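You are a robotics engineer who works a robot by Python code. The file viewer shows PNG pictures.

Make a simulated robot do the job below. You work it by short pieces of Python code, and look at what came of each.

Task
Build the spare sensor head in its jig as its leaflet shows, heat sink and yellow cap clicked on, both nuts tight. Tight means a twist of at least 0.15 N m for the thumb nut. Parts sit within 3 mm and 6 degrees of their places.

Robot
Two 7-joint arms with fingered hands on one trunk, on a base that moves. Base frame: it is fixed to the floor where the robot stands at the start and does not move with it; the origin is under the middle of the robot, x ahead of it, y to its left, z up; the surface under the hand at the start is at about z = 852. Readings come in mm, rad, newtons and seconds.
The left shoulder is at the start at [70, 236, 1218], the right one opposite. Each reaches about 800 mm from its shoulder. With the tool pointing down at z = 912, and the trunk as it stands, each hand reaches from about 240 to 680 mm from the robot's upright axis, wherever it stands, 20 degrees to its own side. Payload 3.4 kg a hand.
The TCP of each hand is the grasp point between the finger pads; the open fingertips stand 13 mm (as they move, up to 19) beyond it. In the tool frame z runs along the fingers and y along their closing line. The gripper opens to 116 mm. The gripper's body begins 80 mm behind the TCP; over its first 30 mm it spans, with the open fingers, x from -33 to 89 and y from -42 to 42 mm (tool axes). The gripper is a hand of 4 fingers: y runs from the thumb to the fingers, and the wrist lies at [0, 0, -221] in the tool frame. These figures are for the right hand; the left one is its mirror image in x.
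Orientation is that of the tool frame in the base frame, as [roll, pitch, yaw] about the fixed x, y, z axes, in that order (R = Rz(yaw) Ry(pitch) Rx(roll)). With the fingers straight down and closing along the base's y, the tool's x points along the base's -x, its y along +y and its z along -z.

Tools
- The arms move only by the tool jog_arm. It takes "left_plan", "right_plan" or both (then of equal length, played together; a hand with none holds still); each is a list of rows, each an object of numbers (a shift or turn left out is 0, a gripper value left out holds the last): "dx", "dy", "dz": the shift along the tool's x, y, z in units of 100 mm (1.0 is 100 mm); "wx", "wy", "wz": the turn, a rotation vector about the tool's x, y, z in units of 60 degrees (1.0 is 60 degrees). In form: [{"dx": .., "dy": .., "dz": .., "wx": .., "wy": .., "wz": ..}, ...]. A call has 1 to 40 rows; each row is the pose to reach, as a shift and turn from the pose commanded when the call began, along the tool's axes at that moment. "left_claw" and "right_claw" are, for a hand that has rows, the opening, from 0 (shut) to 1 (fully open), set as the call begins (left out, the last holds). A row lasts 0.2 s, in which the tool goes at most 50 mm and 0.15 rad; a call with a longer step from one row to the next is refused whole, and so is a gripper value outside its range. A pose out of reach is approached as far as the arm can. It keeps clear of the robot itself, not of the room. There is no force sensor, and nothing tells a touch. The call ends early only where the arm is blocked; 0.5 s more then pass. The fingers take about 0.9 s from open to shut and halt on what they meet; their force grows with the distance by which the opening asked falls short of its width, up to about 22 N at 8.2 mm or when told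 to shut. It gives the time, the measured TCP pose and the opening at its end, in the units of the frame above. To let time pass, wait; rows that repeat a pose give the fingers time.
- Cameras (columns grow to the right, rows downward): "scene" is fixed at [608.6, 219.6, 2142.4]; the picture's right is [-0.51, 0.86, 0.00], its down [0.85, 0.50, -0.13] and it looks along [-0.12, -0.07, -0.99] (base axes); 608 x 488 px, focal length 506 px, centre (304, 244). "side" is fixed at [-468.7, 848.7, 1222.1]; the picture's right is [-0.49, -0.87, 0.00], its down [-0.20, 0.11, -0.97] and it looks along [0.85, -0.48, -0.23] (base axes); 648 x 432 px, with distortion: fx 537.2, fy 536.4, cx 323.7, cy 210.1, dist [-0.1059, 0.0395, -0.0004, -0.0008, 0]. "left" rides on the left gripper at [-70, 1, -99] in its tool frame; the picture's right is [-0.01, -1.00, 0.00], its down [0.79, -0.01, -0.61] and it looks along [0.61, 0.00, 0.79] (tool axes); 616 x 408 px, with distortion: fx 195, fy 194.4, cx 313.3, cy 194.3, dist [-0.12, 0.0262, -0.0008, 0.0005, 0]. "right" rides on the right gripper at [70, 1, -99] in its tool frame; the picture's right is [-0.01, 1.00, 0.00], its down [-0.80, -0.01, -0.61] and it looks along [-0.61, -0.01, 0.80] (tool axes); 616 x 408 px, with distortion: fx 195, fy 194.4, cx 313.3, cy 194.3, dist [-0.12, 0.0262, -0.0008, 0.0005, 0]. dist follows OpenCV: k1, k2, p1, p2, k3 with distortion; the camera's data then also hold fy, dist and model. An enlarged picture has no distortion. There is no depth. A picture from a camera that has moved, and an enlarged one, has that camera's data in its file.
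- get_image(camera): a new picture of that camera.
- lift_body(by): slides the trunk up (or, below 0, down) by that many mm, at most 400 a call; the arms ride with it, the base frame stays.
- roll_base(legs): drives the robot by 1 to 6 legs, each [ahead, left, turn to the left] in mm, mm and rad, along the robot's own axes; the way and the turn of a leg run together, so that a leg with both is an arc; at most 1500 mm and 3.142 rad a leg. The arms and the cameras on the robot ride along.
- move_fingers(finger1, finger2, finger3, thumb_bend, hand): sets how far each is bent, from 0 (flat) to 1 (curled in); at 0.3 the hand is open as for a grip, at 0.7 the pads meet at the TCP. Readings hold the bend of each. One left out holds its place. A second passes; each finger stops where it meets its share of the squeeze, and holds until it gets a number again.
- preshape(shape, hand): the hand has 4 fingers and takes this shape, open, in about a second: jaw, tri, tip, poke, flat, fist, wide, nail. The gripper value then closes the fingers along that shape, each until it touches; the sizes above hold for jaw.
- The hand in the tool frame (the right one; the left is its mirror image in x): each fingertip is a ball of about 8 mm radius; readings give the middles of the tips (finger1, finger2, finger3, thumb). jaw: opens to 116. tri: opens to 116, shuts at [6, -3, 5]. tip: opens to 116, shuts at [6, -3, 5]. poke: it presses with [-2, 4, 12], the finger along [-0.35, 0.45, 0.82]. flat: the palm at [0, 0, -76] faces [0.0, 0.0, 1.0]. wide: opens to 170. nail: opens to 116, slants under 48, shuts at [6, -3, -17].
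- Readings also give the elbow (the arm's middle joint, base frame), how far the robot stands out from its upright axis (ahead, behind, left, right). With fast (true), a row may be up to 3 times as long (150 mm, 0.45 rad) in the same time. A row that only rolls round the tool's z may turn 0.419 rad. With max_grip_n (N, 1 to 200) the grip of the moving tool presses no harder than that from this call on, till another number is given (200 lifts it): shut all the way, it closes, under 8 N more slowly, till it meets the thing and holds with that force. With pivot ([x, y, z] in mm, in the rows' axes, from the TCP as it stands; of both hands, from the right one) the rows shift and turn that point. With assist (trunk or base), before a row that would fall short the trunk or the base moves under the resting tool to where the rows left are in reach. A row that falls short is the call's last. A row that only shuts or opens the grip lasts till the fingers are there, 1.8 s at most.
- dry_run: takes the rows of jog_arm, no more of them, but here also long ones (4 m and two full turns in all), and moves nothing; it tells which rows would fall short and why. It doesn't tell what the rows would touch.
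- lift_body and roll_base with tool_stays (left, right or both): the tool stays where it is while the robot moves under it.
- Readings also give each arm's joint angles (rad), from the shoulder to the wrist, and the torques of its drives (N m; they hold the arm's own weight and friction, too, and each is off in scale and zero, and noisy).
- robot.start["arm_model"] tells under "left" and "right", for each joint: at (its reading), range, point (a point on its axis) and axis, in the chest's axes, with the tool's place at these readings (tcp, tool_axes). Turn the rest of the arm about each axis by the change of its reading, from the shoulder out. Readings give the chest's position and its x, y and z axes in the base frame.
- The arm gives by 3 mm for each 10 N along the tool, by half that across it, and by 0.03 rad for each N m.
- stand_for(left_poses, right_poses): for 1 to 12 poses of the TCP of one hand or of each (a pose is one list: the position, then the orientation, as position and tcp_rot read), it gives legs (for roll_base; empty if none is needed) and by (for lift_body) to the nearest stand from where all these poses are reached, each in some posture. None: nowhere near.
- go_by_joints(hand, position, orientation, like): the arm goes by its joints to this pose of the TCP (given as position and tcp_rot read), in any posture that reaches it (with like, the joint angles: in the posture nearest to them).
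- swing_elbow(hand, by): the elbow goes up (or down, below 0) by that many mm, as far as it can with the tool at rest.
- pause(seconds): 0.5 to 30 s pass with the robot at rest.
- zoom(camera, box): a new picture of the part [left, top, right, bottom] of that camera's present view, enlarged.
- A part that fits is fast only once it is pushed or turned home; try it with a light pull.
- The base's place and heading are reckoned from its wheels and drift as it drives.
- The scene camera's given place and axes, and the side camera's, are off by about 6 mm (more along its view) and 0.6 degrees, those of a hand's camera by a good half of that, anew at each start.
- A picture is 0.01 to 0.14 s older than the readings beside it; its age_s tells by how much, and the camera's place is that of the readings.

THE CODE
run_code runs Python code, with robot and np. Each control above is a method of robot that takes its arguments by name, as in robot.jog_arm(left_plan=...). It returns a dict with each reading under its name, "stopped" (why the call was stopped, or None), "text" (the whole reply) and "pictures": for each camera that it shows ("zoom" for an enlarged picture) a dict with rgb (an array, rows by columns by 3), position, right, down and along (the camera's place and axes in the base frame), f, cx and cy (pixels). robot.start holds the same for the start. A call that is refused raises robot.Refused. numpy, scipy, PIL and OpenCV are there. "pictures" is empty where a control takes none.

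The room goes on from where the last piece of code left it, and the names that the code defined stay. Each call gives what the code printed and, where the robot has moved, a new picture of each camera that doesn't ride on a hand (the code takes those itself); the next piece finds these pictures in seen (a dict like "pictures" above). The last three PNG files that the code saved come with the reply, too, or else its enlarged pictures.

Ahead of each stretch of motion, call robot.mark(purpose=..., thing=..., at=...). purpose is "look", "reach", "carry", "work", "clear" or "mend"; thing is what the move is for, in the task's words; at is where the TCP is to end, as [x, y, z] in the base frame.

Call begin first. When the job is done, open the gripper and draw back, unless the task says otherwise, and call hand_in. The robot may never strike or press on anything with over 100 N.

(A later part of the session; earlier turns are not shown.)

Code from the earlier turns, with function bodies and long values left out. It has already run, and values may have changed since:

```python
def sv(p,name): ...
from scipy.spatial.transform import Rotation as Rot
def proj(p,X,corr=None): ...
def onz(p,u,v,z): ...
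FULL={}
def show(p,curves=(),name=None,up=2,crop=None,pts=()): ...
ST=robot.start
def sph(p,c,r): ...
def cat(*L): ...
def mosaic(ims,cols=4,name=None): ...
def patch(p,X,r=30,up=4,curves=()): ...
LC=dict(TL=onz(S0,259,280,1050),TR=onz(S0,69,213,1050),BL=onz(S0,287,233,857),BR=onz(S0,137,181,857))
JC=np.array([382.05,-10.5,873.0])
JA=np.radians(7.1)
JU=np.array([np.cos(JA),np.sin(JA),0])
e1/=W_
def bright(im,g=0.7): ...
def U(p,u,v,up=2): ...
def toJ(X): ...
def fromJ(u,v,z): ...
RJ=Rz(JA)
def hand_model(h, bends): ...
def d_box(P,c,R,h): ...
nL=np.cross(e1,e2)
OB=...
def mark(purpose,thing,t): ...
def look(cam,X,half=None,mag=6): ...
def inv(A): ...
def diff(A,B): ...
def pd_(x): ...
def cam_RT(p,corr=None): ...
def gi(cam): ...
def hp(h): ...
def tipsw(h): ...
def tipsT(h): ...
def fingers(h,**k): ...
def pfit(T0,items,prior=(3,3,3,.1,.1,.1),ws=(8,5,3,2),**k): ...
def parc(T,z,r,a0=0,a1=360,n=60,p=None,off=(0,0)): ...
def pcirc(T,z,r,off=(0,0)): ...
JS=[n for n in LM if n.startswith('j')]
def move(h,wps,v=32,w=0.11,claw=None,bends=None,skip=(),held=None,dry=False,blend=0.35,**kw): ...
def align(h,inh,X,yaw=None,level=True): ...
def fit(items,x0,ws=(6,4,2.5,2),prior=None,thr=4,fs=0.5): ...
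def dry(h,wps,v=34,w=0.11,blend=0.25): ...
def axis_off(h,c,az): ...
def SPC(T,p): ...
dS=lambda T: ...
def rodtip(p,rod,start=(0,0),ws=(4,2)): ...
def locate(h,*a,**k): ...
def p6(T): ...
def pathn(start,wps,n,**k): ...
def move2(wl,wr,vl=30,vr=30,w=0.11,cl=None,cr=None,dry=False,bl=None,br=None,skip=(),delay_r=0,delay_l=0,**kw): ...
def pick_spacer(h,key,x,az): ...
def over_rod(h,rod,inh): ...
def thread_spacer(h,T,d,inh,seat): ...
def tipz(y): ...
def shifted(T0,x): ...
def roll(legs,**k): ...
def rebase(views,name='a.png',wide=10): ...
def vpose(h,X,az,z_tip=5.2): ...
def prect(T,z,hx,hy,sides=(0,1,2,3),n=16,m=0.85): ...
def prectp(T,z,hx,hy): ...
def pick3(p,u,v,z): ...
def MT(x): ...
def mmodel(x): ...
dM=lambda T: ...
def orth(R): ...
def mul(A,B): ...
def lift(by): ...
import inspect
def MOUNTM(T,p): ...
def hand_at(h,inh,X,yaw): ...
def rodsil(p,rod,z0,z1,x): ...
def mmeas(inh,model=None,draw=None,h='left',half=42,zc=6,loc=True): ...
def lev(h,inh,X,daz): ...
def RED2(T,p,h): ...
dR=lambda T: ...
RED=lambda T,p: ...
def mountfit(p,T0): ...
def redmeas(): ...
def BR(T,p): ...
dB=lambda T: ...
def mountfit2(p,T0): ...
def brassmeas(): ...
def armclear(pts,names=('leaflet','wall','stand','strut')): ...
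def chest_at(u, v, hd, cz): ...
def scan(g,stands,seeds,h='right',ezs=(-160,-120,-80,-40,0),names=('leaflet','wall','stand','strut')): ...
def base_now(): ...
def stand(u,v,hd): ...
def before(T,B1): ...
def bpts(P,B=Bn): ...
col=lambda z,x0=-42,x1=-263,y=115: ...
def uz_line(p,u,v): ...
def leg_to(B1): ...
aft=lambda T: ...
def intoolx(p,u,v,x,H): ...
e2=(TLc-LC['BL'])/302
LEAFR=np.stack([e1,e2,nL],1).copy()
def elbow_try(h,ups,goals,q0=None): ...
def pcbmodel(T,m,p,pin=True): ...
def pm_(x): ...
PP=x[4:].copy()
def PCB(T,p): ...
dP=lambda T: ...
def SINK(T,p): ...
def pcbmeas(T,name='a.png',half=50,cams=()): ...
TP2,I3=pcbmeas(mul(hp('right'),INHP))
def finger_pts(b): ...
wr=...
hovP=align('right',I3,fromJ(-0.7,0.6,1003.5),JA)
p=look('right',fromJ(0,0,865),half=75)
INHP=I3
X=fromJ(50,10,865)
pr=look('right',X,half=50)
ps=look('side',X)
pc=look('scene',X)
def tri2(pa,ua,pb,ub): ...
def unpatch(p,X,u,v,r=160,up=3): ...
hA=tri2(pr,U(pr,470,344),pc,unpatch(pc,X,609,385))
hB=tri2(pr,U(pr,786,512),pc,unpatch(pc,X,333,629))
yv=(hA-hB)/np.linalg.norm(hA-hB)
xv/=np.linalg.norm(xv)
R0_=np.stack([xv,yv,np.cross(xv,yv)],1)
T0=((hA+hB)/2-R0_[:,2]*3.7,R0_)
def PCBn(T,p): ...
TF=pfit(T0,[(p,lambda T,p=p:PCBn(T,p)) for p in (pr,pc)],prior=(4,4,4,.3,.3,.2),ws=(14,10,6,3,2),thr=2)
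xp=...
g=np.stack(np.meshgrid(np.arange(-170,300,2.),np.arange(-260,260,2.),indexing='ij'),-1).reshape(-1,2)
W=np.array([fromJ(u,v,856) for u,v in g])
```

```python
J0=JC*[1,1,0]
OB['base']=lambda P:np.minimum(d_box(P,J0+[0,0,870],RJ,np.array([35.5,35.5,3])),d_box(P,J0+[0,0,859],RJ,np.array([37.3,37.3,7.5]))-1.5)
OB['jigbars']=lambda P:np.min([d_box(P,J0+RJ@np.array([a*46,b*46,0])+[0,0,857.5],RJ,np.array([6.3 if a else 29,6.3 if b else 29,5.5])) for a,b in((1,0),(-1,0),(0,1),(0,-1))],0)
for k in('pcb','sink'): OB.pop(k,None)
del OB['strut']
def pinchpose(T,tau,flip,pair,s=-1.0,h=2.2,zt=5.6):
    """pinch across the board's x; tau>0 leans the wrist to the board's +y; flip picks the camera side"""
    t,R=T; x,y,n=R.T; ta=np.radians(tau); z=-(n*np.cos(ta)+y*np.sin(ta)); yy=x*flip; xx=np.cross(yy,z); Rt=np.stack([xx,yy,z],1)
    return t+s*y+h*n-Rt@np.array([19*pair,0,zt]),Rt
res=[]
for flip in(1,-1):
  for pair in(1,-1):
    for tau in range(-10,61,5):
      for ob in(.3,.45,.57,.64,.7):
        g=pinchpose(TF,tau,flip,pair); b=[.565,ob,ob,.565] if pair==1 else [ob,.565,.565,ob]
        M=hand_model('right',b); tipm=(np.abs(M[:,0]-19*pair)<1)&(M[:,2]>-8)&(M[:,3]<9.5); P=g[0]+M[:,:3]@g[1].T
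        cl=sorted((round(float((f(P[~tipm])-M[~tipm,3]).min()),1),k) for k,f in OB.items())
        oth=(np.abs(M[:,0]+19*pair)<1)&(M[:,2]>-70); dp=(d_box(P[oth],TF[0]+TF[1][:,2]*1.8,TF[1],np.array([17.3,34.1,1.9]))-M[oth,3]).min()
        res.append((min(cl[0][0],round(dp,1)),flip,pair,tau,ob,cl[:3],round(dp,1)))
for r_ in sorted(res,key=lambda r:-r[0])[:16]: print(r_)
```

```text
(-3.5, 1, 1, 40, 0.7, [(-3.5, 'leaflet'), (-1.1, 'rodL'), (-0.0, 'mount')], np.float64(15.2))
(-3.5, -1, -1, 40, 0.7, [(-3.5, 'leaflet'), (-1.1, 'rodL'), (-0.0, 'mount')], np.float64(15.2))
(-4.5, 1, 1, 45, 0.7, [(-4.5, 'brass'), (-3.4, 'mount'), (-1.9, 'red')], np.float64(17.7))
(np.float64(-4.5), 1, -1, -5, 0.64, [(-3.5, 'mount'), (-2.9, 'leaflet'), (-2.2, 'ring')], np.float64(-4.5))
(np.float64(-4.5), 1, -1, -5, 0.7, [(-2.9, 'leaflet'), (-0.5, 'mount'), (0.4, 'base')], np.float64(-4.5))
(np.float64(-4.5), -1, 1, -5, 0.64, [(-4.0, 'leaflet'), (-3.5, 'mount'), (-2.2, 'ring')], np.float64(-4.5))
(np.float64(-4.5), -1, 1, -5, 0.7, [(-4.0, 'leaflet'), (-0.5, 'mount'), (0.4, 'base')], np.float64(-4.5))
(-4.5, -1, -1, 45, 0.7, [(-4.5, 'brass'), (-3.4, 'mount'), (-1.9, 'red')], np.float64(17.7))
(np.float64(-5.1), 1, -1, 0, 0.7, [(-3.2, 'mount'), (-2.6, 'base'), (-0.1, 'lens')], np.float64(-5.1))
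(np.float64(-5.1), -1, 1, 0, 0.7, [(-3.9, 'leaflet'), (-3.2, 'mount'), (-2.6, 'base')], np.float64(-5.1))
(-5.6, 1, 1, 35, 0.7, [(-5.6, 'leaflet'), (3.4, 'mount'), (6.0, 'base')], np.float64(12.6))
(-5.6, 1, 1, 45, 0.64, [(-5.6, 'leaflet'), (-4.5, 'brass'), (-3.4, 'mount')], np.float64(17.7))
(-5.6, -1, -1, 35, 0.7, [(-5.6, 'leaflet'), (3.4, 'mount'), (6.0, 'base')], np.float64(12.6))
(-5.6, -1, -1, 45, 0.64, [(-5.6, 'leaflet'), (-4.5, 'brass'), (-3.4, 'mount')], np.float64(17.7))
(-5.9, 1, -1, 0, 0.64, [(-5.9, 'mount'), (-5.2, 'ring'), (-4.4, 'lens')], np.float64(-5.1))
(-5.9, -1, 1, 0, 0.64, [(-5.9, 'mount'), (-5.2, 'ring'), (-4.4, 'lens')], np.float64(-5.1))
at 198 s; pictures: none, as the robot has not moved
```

```python
print(nL@JU, toJ(LC['BL']))
sgn=np.sign(nL@JU); LEAFC=LC['BL']+e1*210+e2*149.5+nL*sgn*3
OB['leaflet']=lambda P:d_box(P,LEAFC,LEAFR,np.array([211,150.5,3]))
edge=np.array([LC['BL']+e1*s for s in(0,150)]); show(pr,[edge,edge+e2*8],name='a.png',up=1)
near=[k for k in OB if k in('rodL','rodR','table','leaflet','stand','base','jigbars','ring','lens','spL','spR','mount','red','brass','sp2','sp3','o1')]
def evalp(g,b,pair,T=TF):
    M=hand_model('right',b); tipm=(np.abs(M[:,0]-19*pair)<1)&(M[:,2]>-8)&(M[:,3]<9.5); P=g[0]+M[:,:3]@g[1].T; out=[]
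    for k in near:
        d=OB[k](P[~tipm])-M[~tipm,3]; i=d.argmin(); out.append((round(float(d[i]),1),k,M[~tipm][i,:3].round(0).tolist()))
    oth=(np.abs(M[:,0]+19*pair)<1)&(M[:,2]>-70); out.append((round(float((d_box(P[oth],T[0]+T[1][:,2]*1.8,T[1],np.array([17.3,34.1,1.9]))-M[oth,3]).min()),1),'pcb',[]))
    return sorted(out)
res=[]
for tau in range(20,46,5):
  for (ba,bb) in((.7,.7),(.75,.6),(.8,.55),(.85,.5),(.75,.3),(.85,.3)):
    for yaw in(-8,0,8):
      for rol in(-8,0,8):
        g=pinchpose(TF,tau,-1,-1); piv=g[0]+g[1]@[-19,0,5.6]; Rr=Rot.from_rotvec(TF[1][:,2]*np.radians(yaw)).as_matrix()@Rot.from_rotvec(TF[1][:,1]*np.radians(rol)).as_matrix()
        g=(piv+Rr@(g[0]-piv),Rr@g[1]); cl=evalp(g,[bb,.565,.565,ba],-1); res.append((cl[0][0],tau,ba,bb,yaw,rol,cl[:3]))
for r_ in sorted(res,key=lambda r:-r[0])[:8]: print(r_)
print()
for r_ in sorted([r for r in res if r[4]==0 and r[5]==0],key=lambda r:-r[0])[:6]: print(r_)
```

```text
-0.8647489322450173 [ 84.14  69.66 857.  ]
(7.9, 35, 0.85, 0.5, 0, 8, [(7.9, 'leaflet', [19.0, 14.0, 5.0]), (8.4, 'rodL', [-33.0, 42.0, -123.0]), (9.3, 'mount', [-19.0, 46.0, -33.0])])
(7.9, 35, 0.85, 0.3, 0, 8, [(7.9, 'leaflet', [19.0, 14.0, 5.0]), (8.4, 'rodL', [-33.0, 42.0, -123.0]), (9.3, 'mount', [-19.0, 46.0, -33.0])])
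(6.7, 35, 0.85, 0.5, -8, 8, [(6.7, 'mount', [-19.0, 45.0, -30.0]), (7.5, 'brass', [-19.0, 46.0, -44.0]), (7.6, 'red', [-19.0, 47.0, -42.0])])
(6.7, 35, 0.85, 0.3, -8, 8, [(6.7, 'mount', [-19.0, 45.0, -30.0]), (7.5, 'brass', [-19.0, 46.0, -44.0]), (7.6, 'red', [-19.0, 47.0, -42.0])])
(6.6, 30, 0.85, 0.5, 0, 0, [(6.6, 'base', [-19.0, 35.0, -10.0]), (6.8, 'mount', [-19.0, 49.0, -39.0]), (7.4, 'leaflet', [19.0, 14.0, 5.0])])
(6.6, 30, 0.85, 0.3, 0, 0, [(6.6, 'base', [-19.0, 35.0, -10.0]), (6.8, 'mount', [-19.0, 49.0, -39.0]), (7.4, 'leaflet', [19.0, 14.0, 5.0])])
(4.7, 35, 0.85, 0.5, 8, 8, [(4.7, 'leaflet', [19.0, 14.0, 5.0]), (8.1, 'rodL', [-50.0, 10.0, -92.0]), (10.6, 'base', [-19.0, 35.0, -10.0])])
(4.7, 35, 0.85, 0.3, 8, 8, [(4.7, 'leaflet', [19.0, 14.0, 5.0]), (8.1, 'rodL', [-50.0, 10.0, -92.0]), (10.6, 'base', [-19.0, 35.0, -10.0])])

(6.6, 30, 0.85, 0.5, 0, 0, [(6.6, 'base', [-19.0, 35.0, -10.0]), (6.8, 'mount', [-19.0, 49.0, -39.0]), (7.4, 'leaflet', [19.0, 14.0, 5.0])])
(6.6, 30, 0.85, 0.3, 0, 0, [(6.6, 'base', [-19.0, 35.0, -10.0]), (6.8, 'mount', [-19.0, 49.0, -39.0]), (7.4, 'leaflet', [19.0, 14.0, 5.0])])
(3.7, 30, 0.8, 0.55, 0, 0, [(3.7, 'leaflet', [19.0, 7.0, 5.0]), (6.6, 'base', [-19.0, 35.0, -10.0]), (6.8, 'mount', [-19.0, 49.0, -39.0])])
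(3.4, 35, 0.8, 0.55, 0, 0, [(3.4, 'mount', [-19.0, 49.0, -39.0]), (5.7, 'leaflet', [19.0, 7.0, 5.0]), (6.0, 'base', [-19.0, 35.0, -10.0])])
(3.4, 35, 0.85, 0.5, 0, 0, [(3.4, 'mount', [-19.0, 49.0, -39.0]), (6.0, 'base', [-19.0, 35.0, -10.0]), (6.2, 'brass', [-19.0, 37.0, -61.0])])
(3.4, 35, 0.85, 0.3, 0, 0, [(3.4, 'mount', [-19.0, 49.0, -39.0]), (6.0, 'base', [-19.0, 35.0, -10.0]), (6.2, 'brass', [-19.0, 37.0, -61.0])])
at 198 s; pictures: a.png
```

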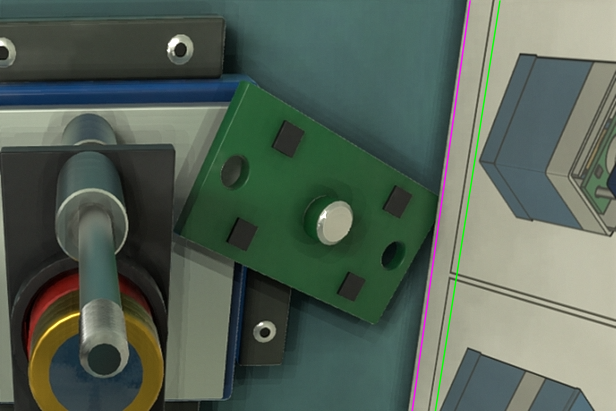

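```python
LEAFC=LEAFC-JU*1.3
gF=pinchpose(TF,31,-1,-1,s=-1,h=2.3); BF=[.5,.565,.565,.85]
print(toJ(gF[0]),RJ.T@gF[1],evalp(gF,BF,-1)[:4])
for d in ([0,0,1],[0.1,0.1,1],[0.15,0.2,1],[0.1,0.25,1],[0.2,0.1,1]):
    print(d,[evalp((gF[0]+RJ@np.array(d)*s,gF[1]),BF,-1)[0][:2] for s in (10,25,40,60,80,110)])
HR=hp('right')
hv=(gF[0]+RJ@np.array([0.15,0.1,1])*75,gF[1])
mid=(fromJ(45,12,1022),Rot.from_matrix([HR[1],gF[1]]).mean([.65,.35]).as_matrix())
wr=[(HR[0]+RJ@[12,0,14],HR[1]),mid,(hv[0]+[0,0,45],gF[1]),hv]
pp=move('right',wr,v=24,w=0.14,bends=[(27,-14)]*4,skip=('table',),dry=True)
print(dry('right',wr+[gF],v=24,w=.14))
```

```text
[ 71.91   4.64 876.31] [[ 0.9  -0.41  0.11]
 [-0.38 -0.89 -0.24]
 [ 0.2   0.18 -0.96]] [(6.2, 'mount', [-19.0, 49.0, -39.0]), (6.5, 'base', [-19.0, 35.0, -10.0]), (6.6, 'leaflet', [19.0, 14.0, 5.0]), (10.5, 'pcb', [])]
[0, 0, 1] [(9.5, 'mount'), (12.8, 'rodL'), (12.8, 'rodL'), (17.0, 'rodR'), (17.1, 'rodR'), (27.4, 'rodR')]
[0.1, 0.1, 1] [(10.5, 'mount'), (16.3, 'rodL'), (18.4, 'rodL'), (24.2, 'rodR'), (26.9, 'rodR'), (40.3, 'rodR')]
[0.15, 0.2, 1] [(10.2, 'leaflet'), (15.5, 'leaflet'), (20.9, 'leaflet'), (28.0, 'leaflet'), (33.7, 'rodR'), (45.8, 'leaflet')]
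[0.1, 0.25, 1] [(10.5, 'mount'), (14.9, 'brass'), (19.5, 'brass'), (26.9, 'brass'), (32.2, 'rodR'), (40.3, 'rodL')]
[0.2, 0.1, 1] [(9.8, 'leaflet'), (14.6, 'leaflet'), (19.4, 'leaflet'), (25.8, 'leaflet'), (32.2, 'leaflet'), (41.7, 'leaflet')]
clear [(21.6, 'rodL', 0, [19.0, 27.0, -14.0]), (22.1, 'rodR', 0, [-19.0, 27.0, -14.0]), (23.5, 'leaflet', 19, [19.0, -61.0, -49.0]), (43.3, 'brass', 19, [-19.0, 27.0, -14.0])]
21 every row is in reach [ 0.83  0.37 -1.84  1.91 -2.43  1.64  0.81] 0.0 elbow [ 155. -212. 1245.]
(25, 'every row is in reach')
at 198 s; pictures: scene, side
```

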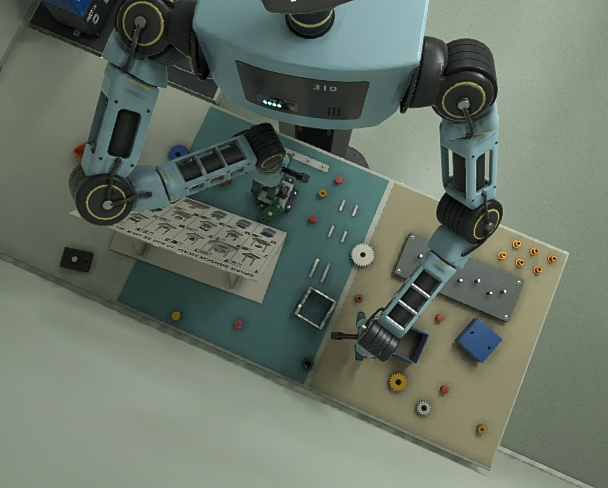

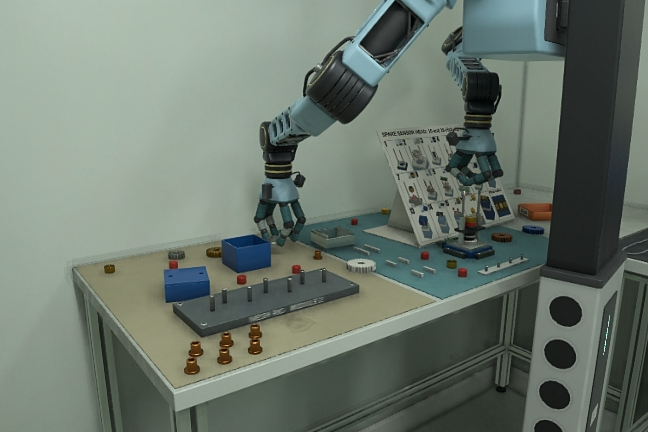

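```python
mark('mend','circuit board',gF[0])
move('right',wr,v=24,w=0.14,claw=0.4)
fingers('right',finger1=0.5,finger2=0.565,finger3=0.565,thumb_bend=0.82)
def fallmeas(name='a.png',half=45):
    global TF
    locate('right',look('right',fromJ(20,0,865),half=66))
    H=hp('right'); pr=look('right',TF[0],half=half)
    T=pfit(TF,[(pr,lambda T:PCBn(T,pr))],prior=(2,2,2,.01,.01,.02),ws=(8,5,3,2),thr=2); I=mul(inv(H),T)
    tp=(tipsw('right')-T[0])@T[1]
    print(fit.info,toJ(T[0]),'shift',pd_(diff(T,TF)),'\n tips in board frame',tp[1].round(1),tp[2].round(1),ST['right_joint torques'])
    show(pr,dP(T)[:4],name=name); return T
T=fallmeas()
ps=look('side',fromJ(60,10,930)); sv(bright(show(ps)),'b.png')
```

```text
right 21 rows t=202.8 at [ 82.18  13.06 951.37] err [-1.09  0.79  0.06] mm [-0.2   0.02  0.33] deg grip 46.2 elbow [ 157. -209. 1248.] chest 1429.8 q [ 0.83  0.37 -1.84  1.92 -2.43  1.65  0.81]
t 204.2 bend [0.61, 0.61, 0.61, 0.48] tips [[18.4, 25.1, -11.1], [-18.7, 24.8, -11.5], [-19.3, -25.2, -10.7], [19.4, -23.4, -7.5]] w 33.6
locate right [('jf_r', 0.2), ('jl_n', 0.2)] shift [ 0.12 -1.06 -0.48] mm [-0.07 -0.07 -0.16] deg
[(138, 192, 0.48)] [ 53.28  10.74 864.16] shift [-0.36 -0.18 -1.17] mm [-0.1   0.09  0.07] deg 
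 tips in board frame [-27.4  26.8  91.5] [22.6 27.  90.5] [7.19, -0.51, 3.77, 3.99, -0.18, 0.25, -0.07]
at 204 s; pictures: scene, side, a.png, b.png
```

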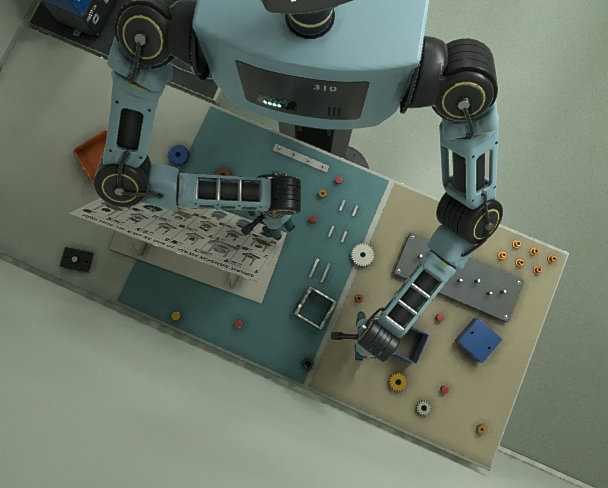

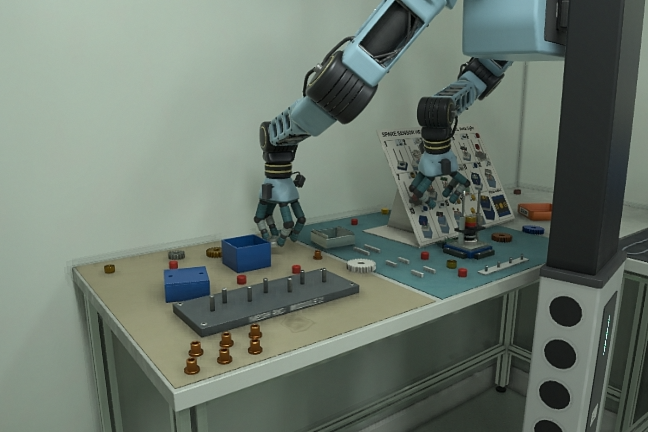

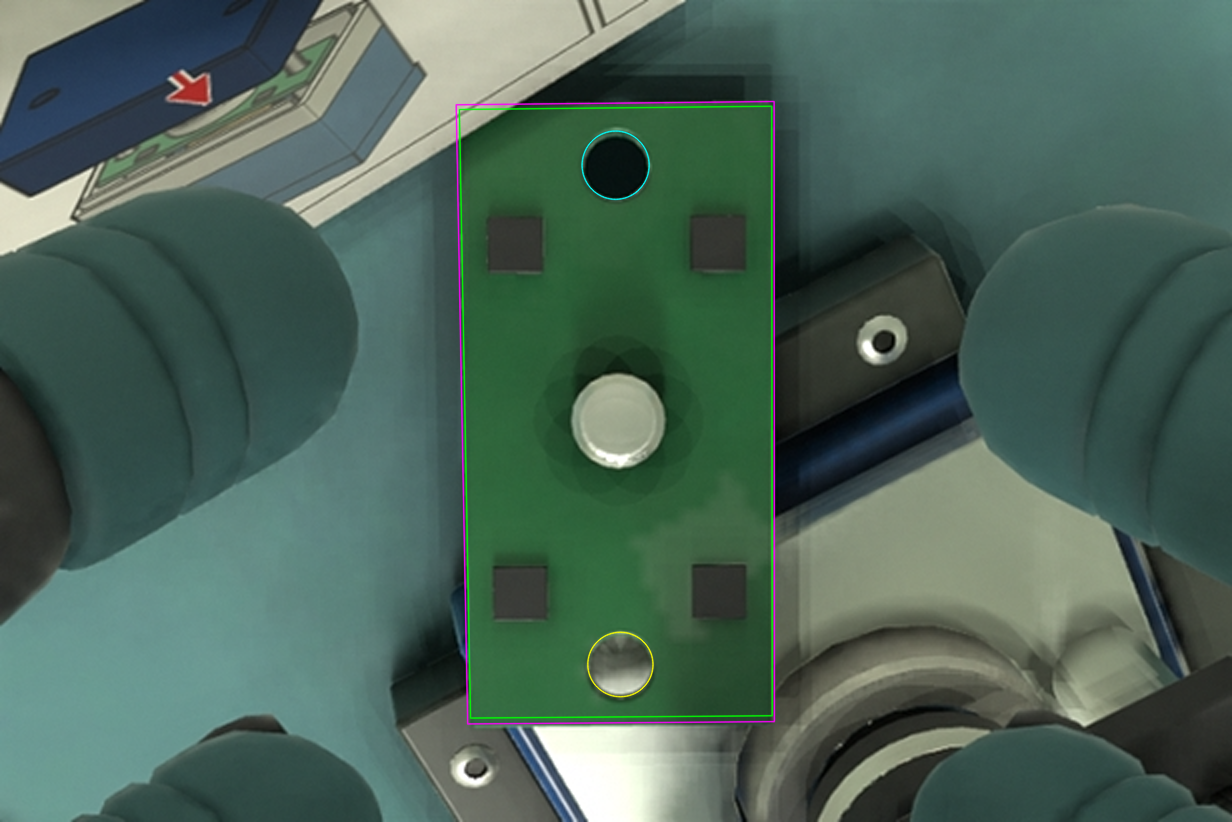

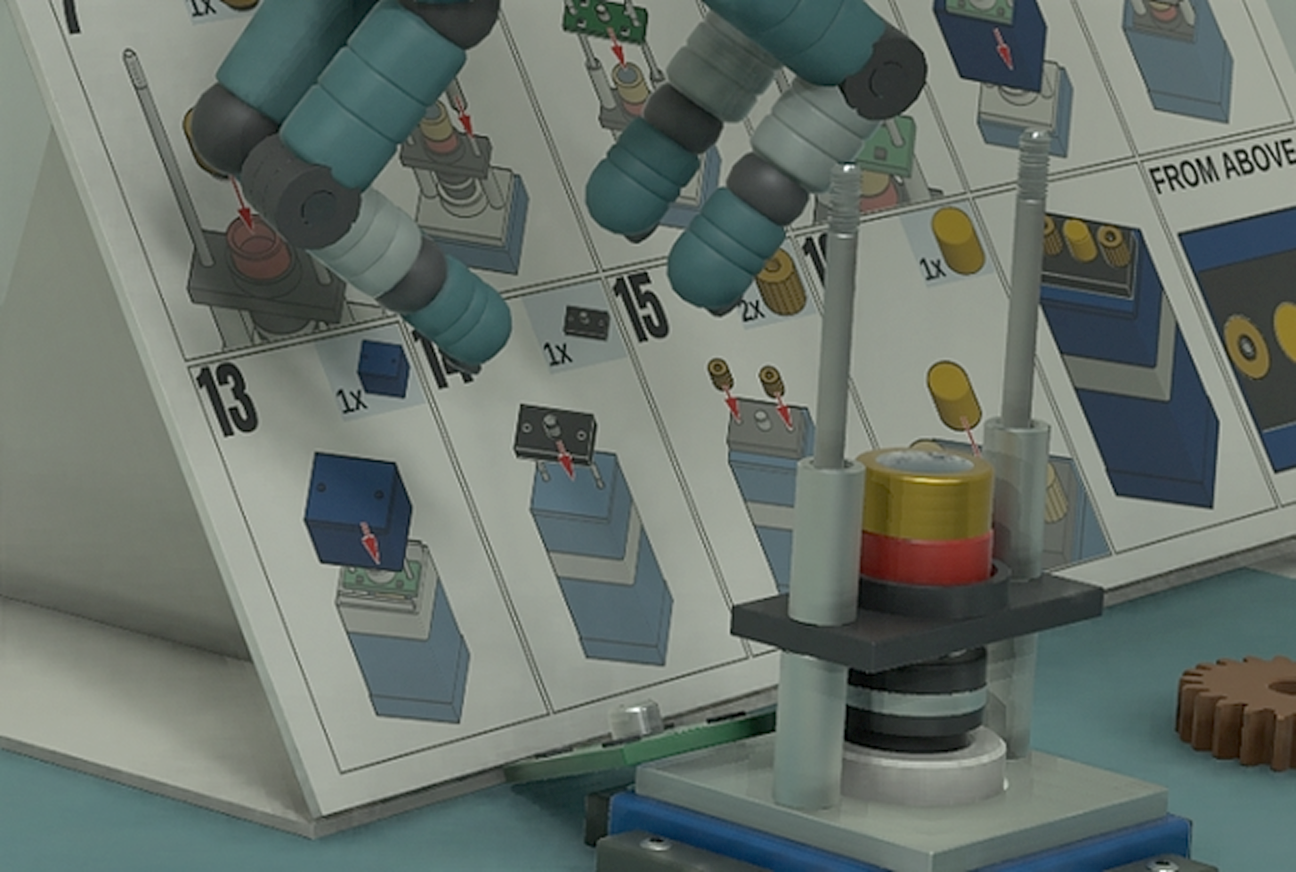

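```python
r=robot.get_image(camera='right'); print(r['text'][:900]); print([k for k in r])
```

```text
taken
['stopped', 'text', 'taken', 'pictures']
at 204 s; pictures: none, as the robot has not moved
```

```python
print(ST['text'][-1300:])
gi('right'); p=FULL['right']; tw=tipsw('right')
show(p,[sph(p,t,8) for t in tw],name='a.png');
```

```text
time_s: 204.2
left_position: [580.4, 371.7, 892.3]
left_tcp_rot: [3.138, 0.001, 2.044]
left_grip_width: 38.2
left_shape: fingers
left_bend: [0.57, 0.61, 0.62, 0.57]
left_fingertips: [[-18.6, 27.1, 4.5], [19.5, 19.4, 7.6], [19.4, -19.4, 7.0], [-17.9, -26.5, 5.5]]
left_joint angles: [0.529, 0.443, -0.848, 1.145, -2.44, 1.292, -2.557]
left_joint torques: [9.78, 1.78, 3.31, 3.07, 0.03, 0.0, -0.04]
left_elbow: [290.2, 386.7, 1219.0]
right_position: [462.5, 13.5, 952.5]
right_tcp_rot: [2.96, -0.199, -0.263]
right_grip_width: 33.6
right_shape: fingers
right_bend: [0.61, 0.61, 0.61, 0.48]
right_fingertips: [[18.4, 25.1, -11.1], [-18.7, 24.8, -11.5], [-19.3, -25.2, -10.7], [19.4, -23.4, -7.5]]
right_joint angles: [0.834, 0.37, -1.843, 1.918, -2.429, 1.646, 0.813]
right_joint torques: [7.19, -0.51, 3.77, 3.99, -0.18, 0.25, -0.07]
right_elbow: [564.2, -198.7, 1248.4]
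trunk travel left (down, up): [-938.0, 2.0]
robot x, y, heading: [210.5, -4.3, 0.366]
stands out: [547.0, 263.0, 411.0, 369.0]
chest position: [210.8, -3.6, 1429.8]
chest axes: [[0.9342, 0.3568, -0.0024], [-0.3568, 0.9342, -0.0005], [0.002, 0.0013, 1.0]]
at 204 s; pictures: a.png
```

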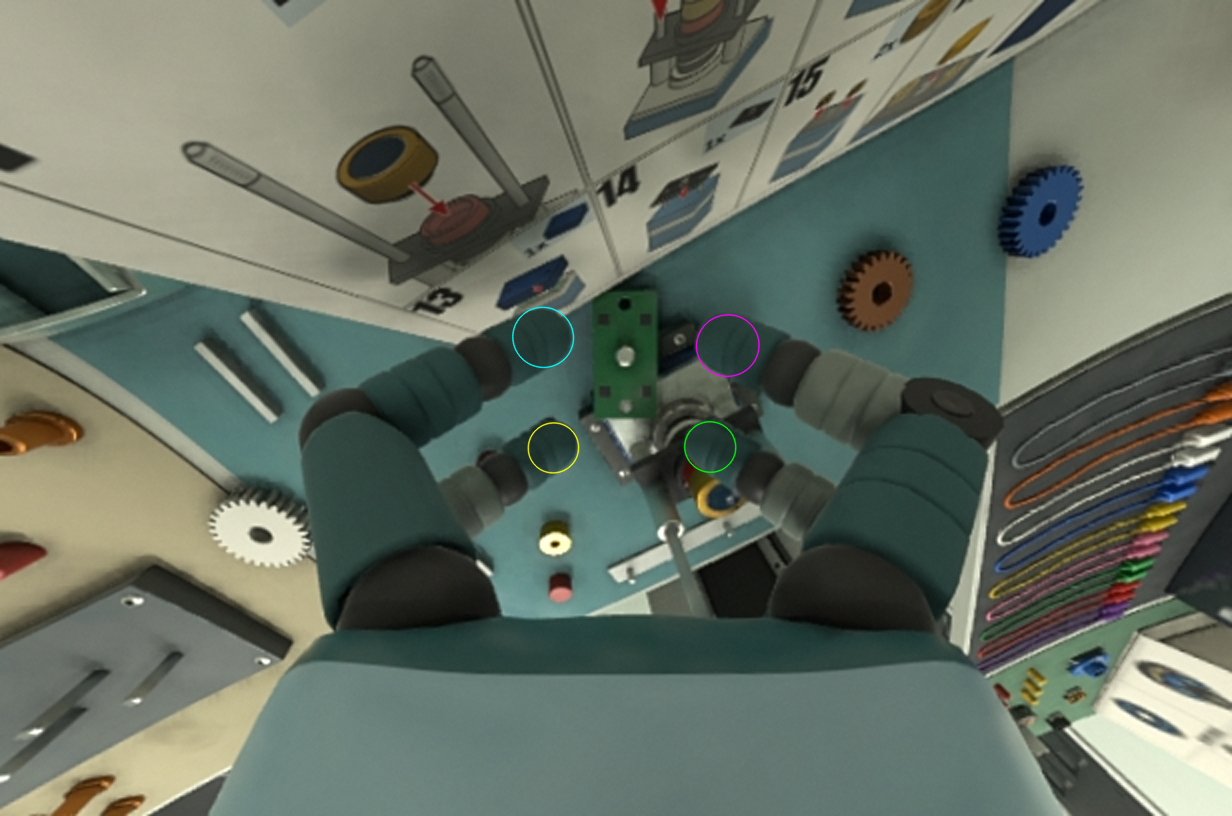

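```python
g=(gF[0]+RJ@np.array([0.15,0.1,1])*42,gF[1]); print(evalp(g,[(25,-11)]*4,-1)[:3],evalp(g,[.5,.565,.565,.82],-1)[:3])
move('right',[g],v=12,max_grip_n=200)
print(ST['right_bend'],ST['right_fingertips'])
```

```text
[(11.3, 'leaflet', [19.0, -59.0, -46.0]), (18.0, 'rodR', [-19.0, 59.0, -46.0]), (20.6, 'rodL', [-50.0, 10.0, -92.0])] [(19.7, 'leaflet', [19.0, 9.0, 5.0]), (20.6, 'rodL', [-50.0, 10.0, -92.0]), (23.8, 'brass', [-19.0, 42.0, -24.0])]
right 7 rows t=206.3 at [ 77.88   8.94 919.03] err [-0.68  0.27  0.87] mm [0.01 0.1  0.03] deg grip 12.7 elbow [ 145. -208. 1236.] chest 1429.8 q [ 0.79  0.35 -1.88  1.82 -2.48  1.57  0.81]
[0.52, 0.58, 0.58, 0.81] [[18.7, 34.3, 4.6], [-18.7, 25.2, 4.2], [-18.9, -25.8, 4.1], [18.2, 6.5, -5.0]]
at 206 s; pictures: scene, side
```

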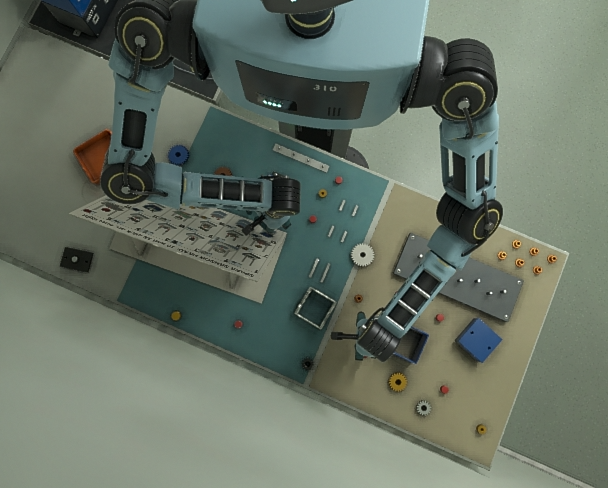

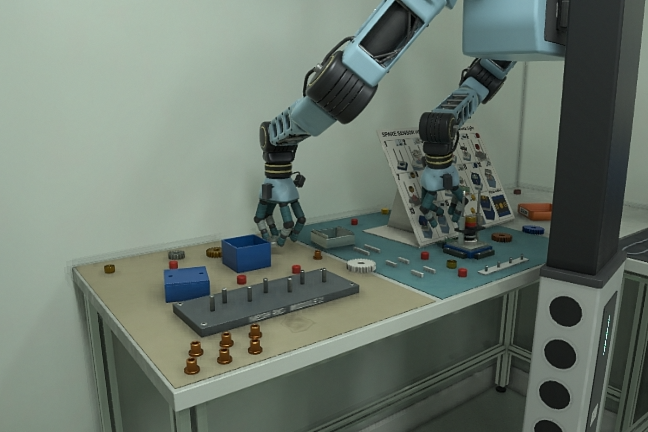

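```python
fingers('right',finger2=0.558,finger3=0.558,thumb_bend=0.84)
T=fallmeas()
ps=look('side',fromJ(60,10,900)); sv(bright(show(ps)),'b.png')
tp=tipsT('right'); print([ (round(float((f(mul(gF,(tp[3][None].T[:,0],np.eye(3)))[0][None])-8).min()),1),k) for k,f in OB.items() if k in('leaflet','table')])
```

```text
t 207.2 bend [0.5, 0.55, 0.55, 0.84] tips [[18.8, 35.9, 4.9], [-18.8, 29.8, 4.9], [-18.4, -30.3, 5.5], [19.4, 9.4, -5.4]] w 14.5
locate right [('jf_r', 0.1), ('jl_f', 0.7), ('jl_n', 0.5), ('jr_f', 0.2), ('jr_n', 0.3)] shift [ 0.37 -0.89 -0.51] mm [-0.16  0.02 -0.32] deg
[(96, 192, 0.46)] [ 53.67  10.74 865.32] shift [ 0.03 -0.13 -0.01] mm [ 0.02  0.13 -0.2 ] deg 
 tips in board frame [-31.5   9.7  44.7] [28.6  8.7 44.2] [6.89, -0.04, 3.47, 3.93, -0.09, 0.28, -0.06]
[(27.0, 'table'), (10.1, 'leaflet')]
at 207 s; pictures: scene, side, a.png, b.png
```

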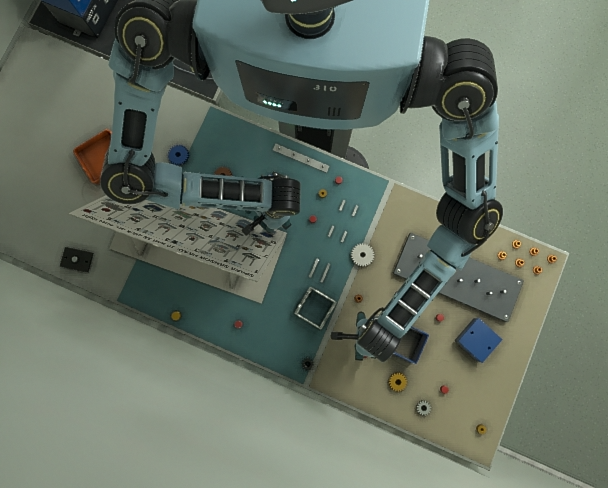

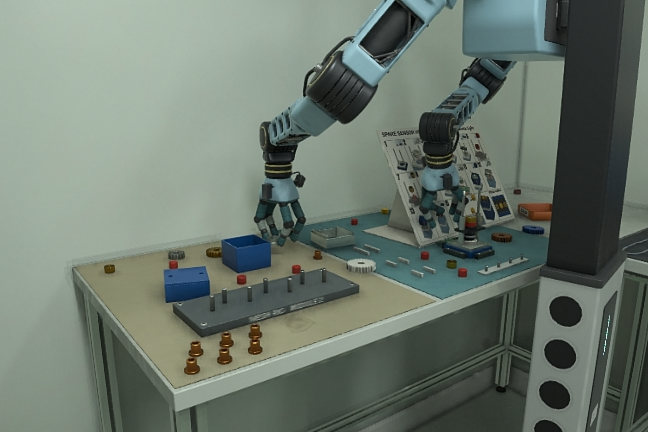

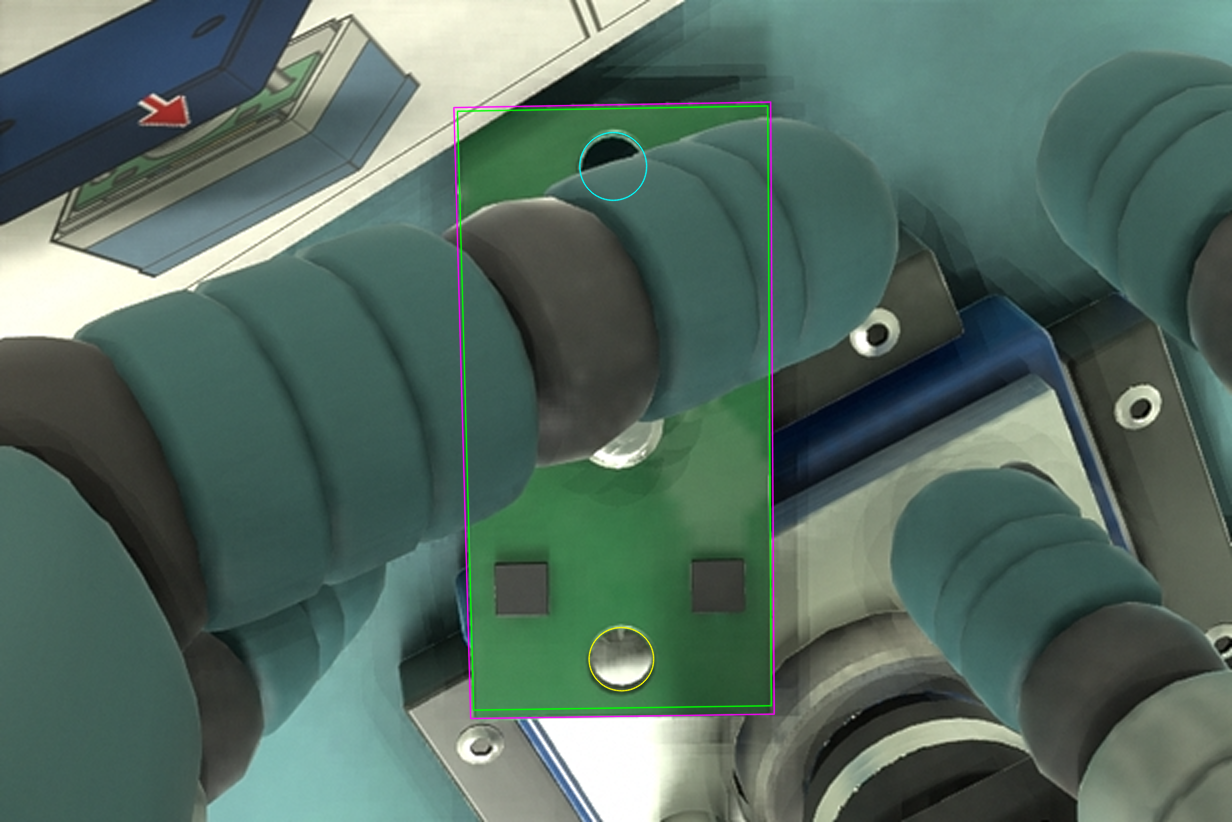

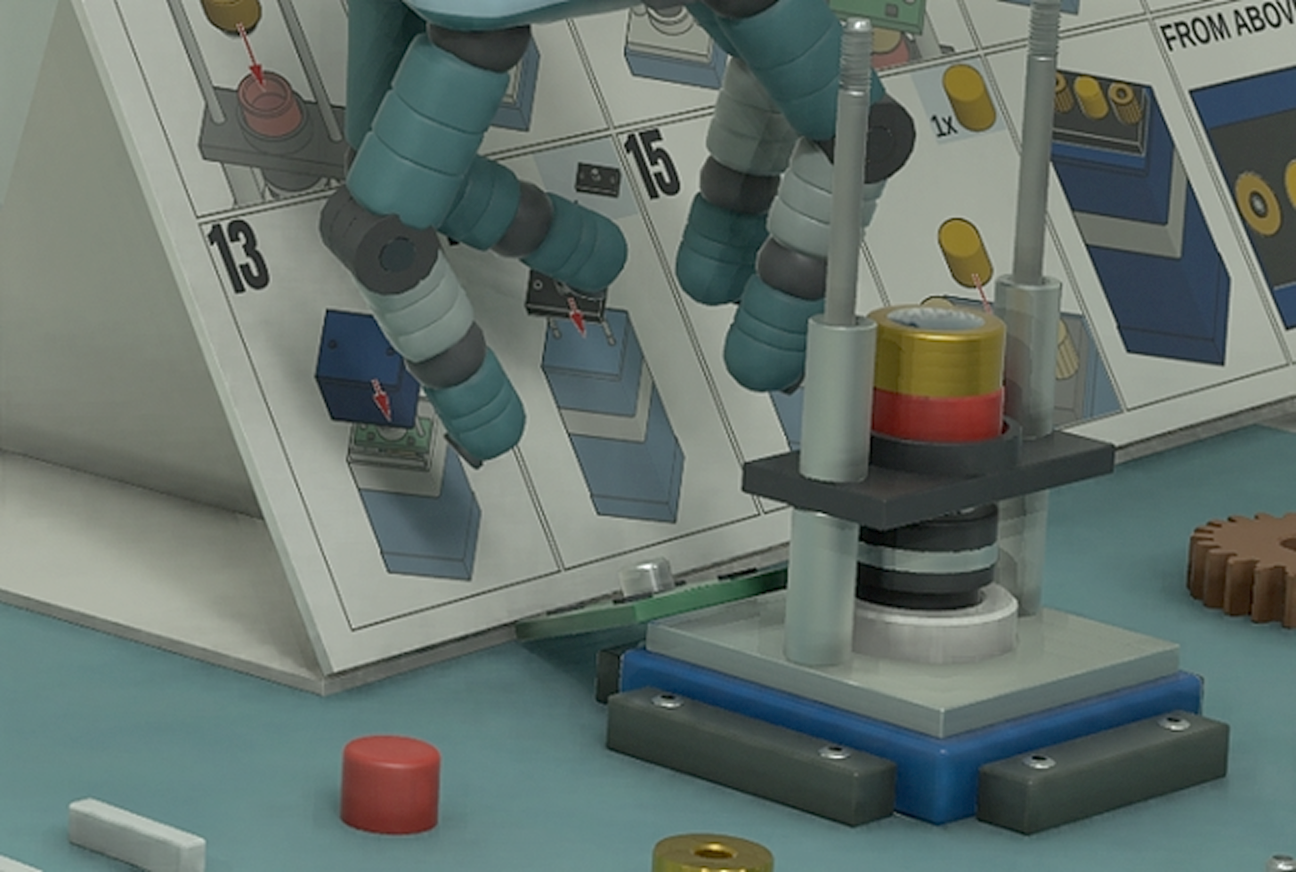

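```python
gF=pinchpose(TF,31,-1,-1,s=-1.3,h=2.3,zt=5.2); gF=(gF[0]+TF[1][:,0]*2.8,gF[1]); BF=[(35.9,5),(30,5),(30,5),(-9.4,-5.4)]
print(evalp(gF,BF,-1)[:4])
g=(gF[0]+RJ@[0.6,0,6],gF[1]); move('right',[g],v=10)
T=fallmeas(half=42)
ps=look('side',fromJ(55,10,875)); sv(bright(patch(ps,fromJ(55,10,875),r=150,up=3,curves=[sph(ps,t,8) for t in tipsw('right')[1:3]])),'b.png')
tw=tipsw('right'); print(toJ(tw[1]),[(k,(OB[k](tw[1][None])-8).round(1)) for k in('base','jigbars')])
```

```text
[(1.0, 'leaflet', [19.0, -31.0, -33.0]), (6.4, 'base', [-19.0, 37.0, -10.0]), (6.9, 'mount', [-19.0, 50.0, -40.0]), (11.4, 'brass', [-19.0, 39.0, -58.0])]
right 8 rows t=209.0 at [ 76.69   7.49 881.02] err [ 2.53  0.67 -0.1 ] mm [-0.11 -0.14  0.25] deg grip 14.5 elbow [ 134. -203. 1226.] chest 1429.8 q [ 0.74  0.31 -1.92  1.69 -2.52  1.48  0.79]
locate right [('jf_r', 1.4), ('jl_f', 0.6), ('jl_n', 0.0), ('jr_f', 0.2)] shift [-0.84 -0.22 -0.15] mm [-0.24 -0.08 -0.21] deg
[(105, 192, 0.41)] [ 52.09  11.35 863.89] shift [-1.62  0.28 -1.44] mm [ 0.02  0.03 -0.18] deg 
 tips in board frame [-26.6  -2.6  10.7] [33.5 -3.  10.1] [6.3, -0.97, 2.89, 3.87, -0.23, 0.28, -0.06]
[ 47.17 -13.46 877.7 ] [('base', array([4.6])), ('jigbars', array([6.7]))]
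at 209 s; pictures: scene, side, a.png, b.png
```

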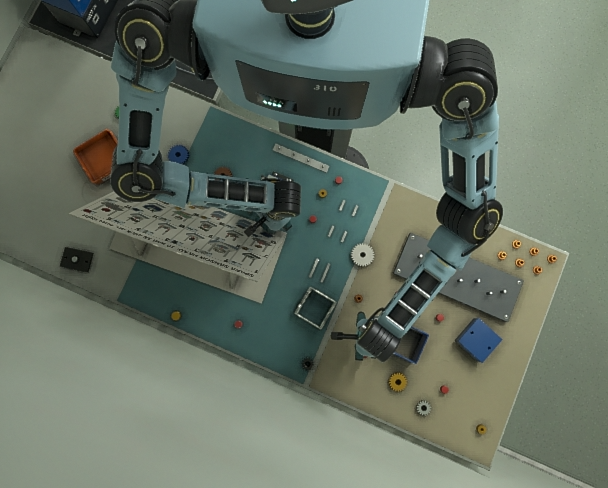

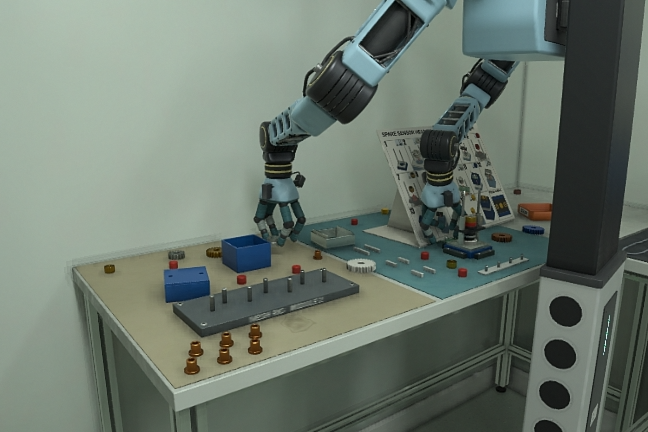

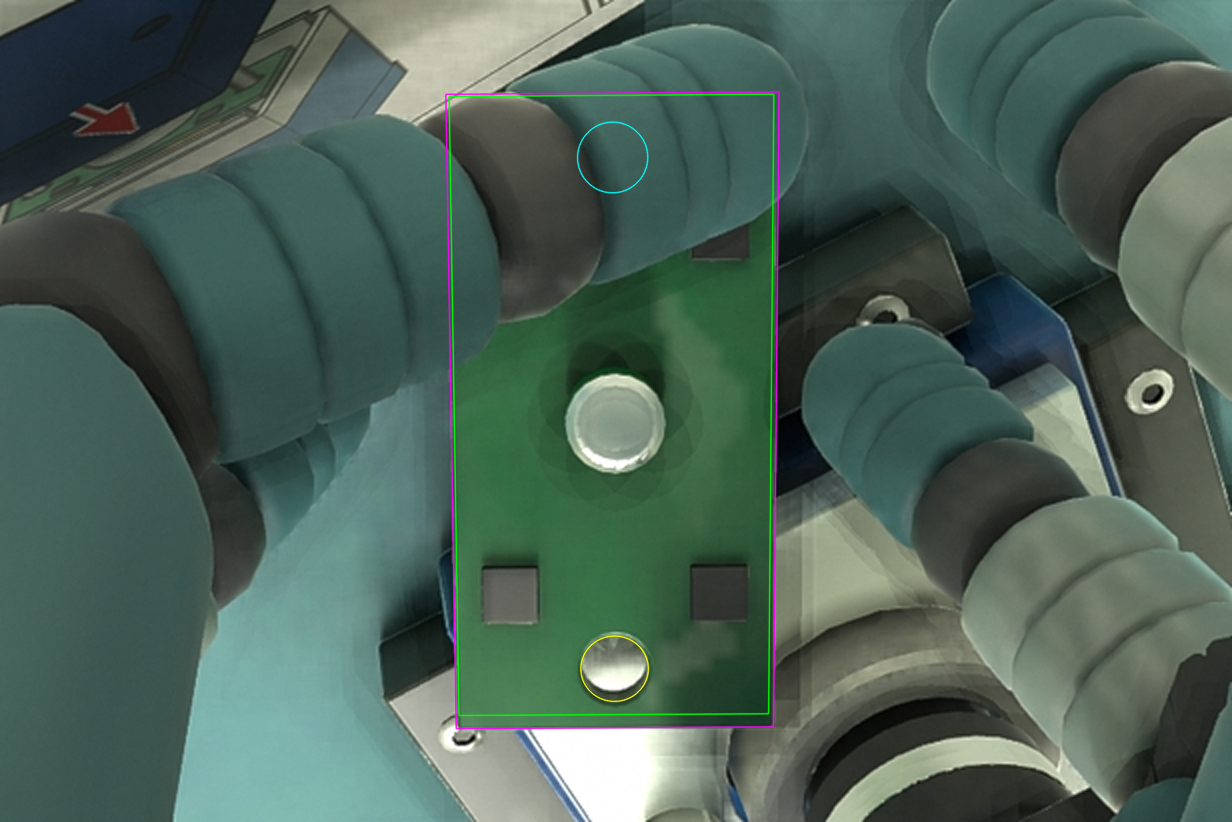

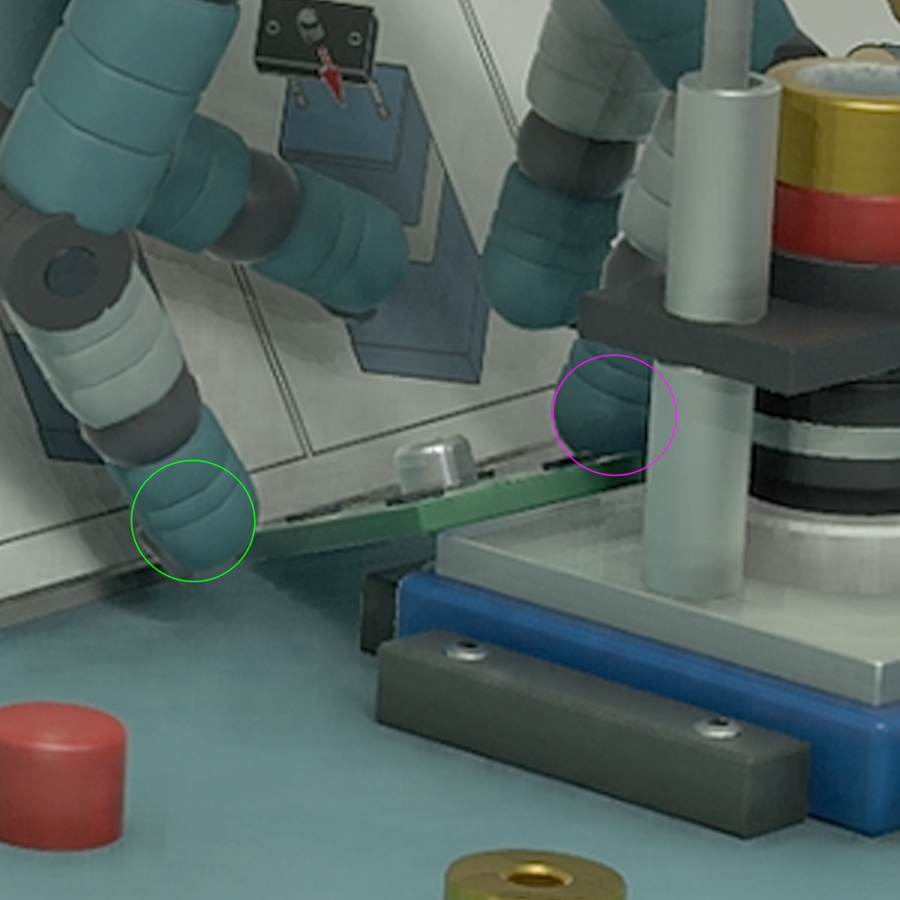

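```python
H=hp('right'); pk=look('right',H[0]+H[1]@[19,-35,-35],half=28)
B_,K_,T_=finger_pts((-9.4,-5.4)); Kw=H[0]+H[1]@[19,-K_[0],K_[1]]; print(K_)
show(pk,[sph(pk,Kw,10.5)],name='a.png')
pc=look('scene',Kw); ps=look('side',Kw)
mosaic([bright(patch(ps,Kw,r=100,up=3,curves=[sph(ps,Kw,10.5)])),bright(patch(pc,Kw,r=100,up=3,curves=[sph(pc,Kw,10.5)]))],2,'b.png')
for tau in(31,33,34):
    g=pinchpose(TF,tau,-1,-1,s=-1.3,h=2.3,zt=5.2); g=(g[0]+TF[1][:,0]*2.2,g[1]); print(tau,evalp(g,BF,-1)[:4])
```

```text
[ 30.81 -33.4 ]
31 [(1.3, 'leaflet', [19.0, -31.0, -33.0]), (6.5, 'base', [-19.0, 37.0, -10.0]), (6.7, 'mount', [-19.0, 50.0, -40.0]), (11.3, 'brass', [-19.0, 39.0, -58.0])]
33 [(3.0, 'leaflet', [19.0, -31.0, -33.0]), (5.4, 'mount', [-19.0, 50.0, -40.0]), (6.2, 'base', [-19.0, 37.0, -10.0]), (9.1, 'brass', [-19.0, 38.0, -61.0])]
34 [(3.8, 'leaflet', [19.0, -31.0, -33.0]), (4.7, 'mount', [-19.0, 50.0, -40.0]), (6.1, 'base', [-19.0, 37.0, -10.0]), (8.0, 'brass', [-19.0, 38.0, -61.0])]
at 209 s; pictures: a.png, b.png
```

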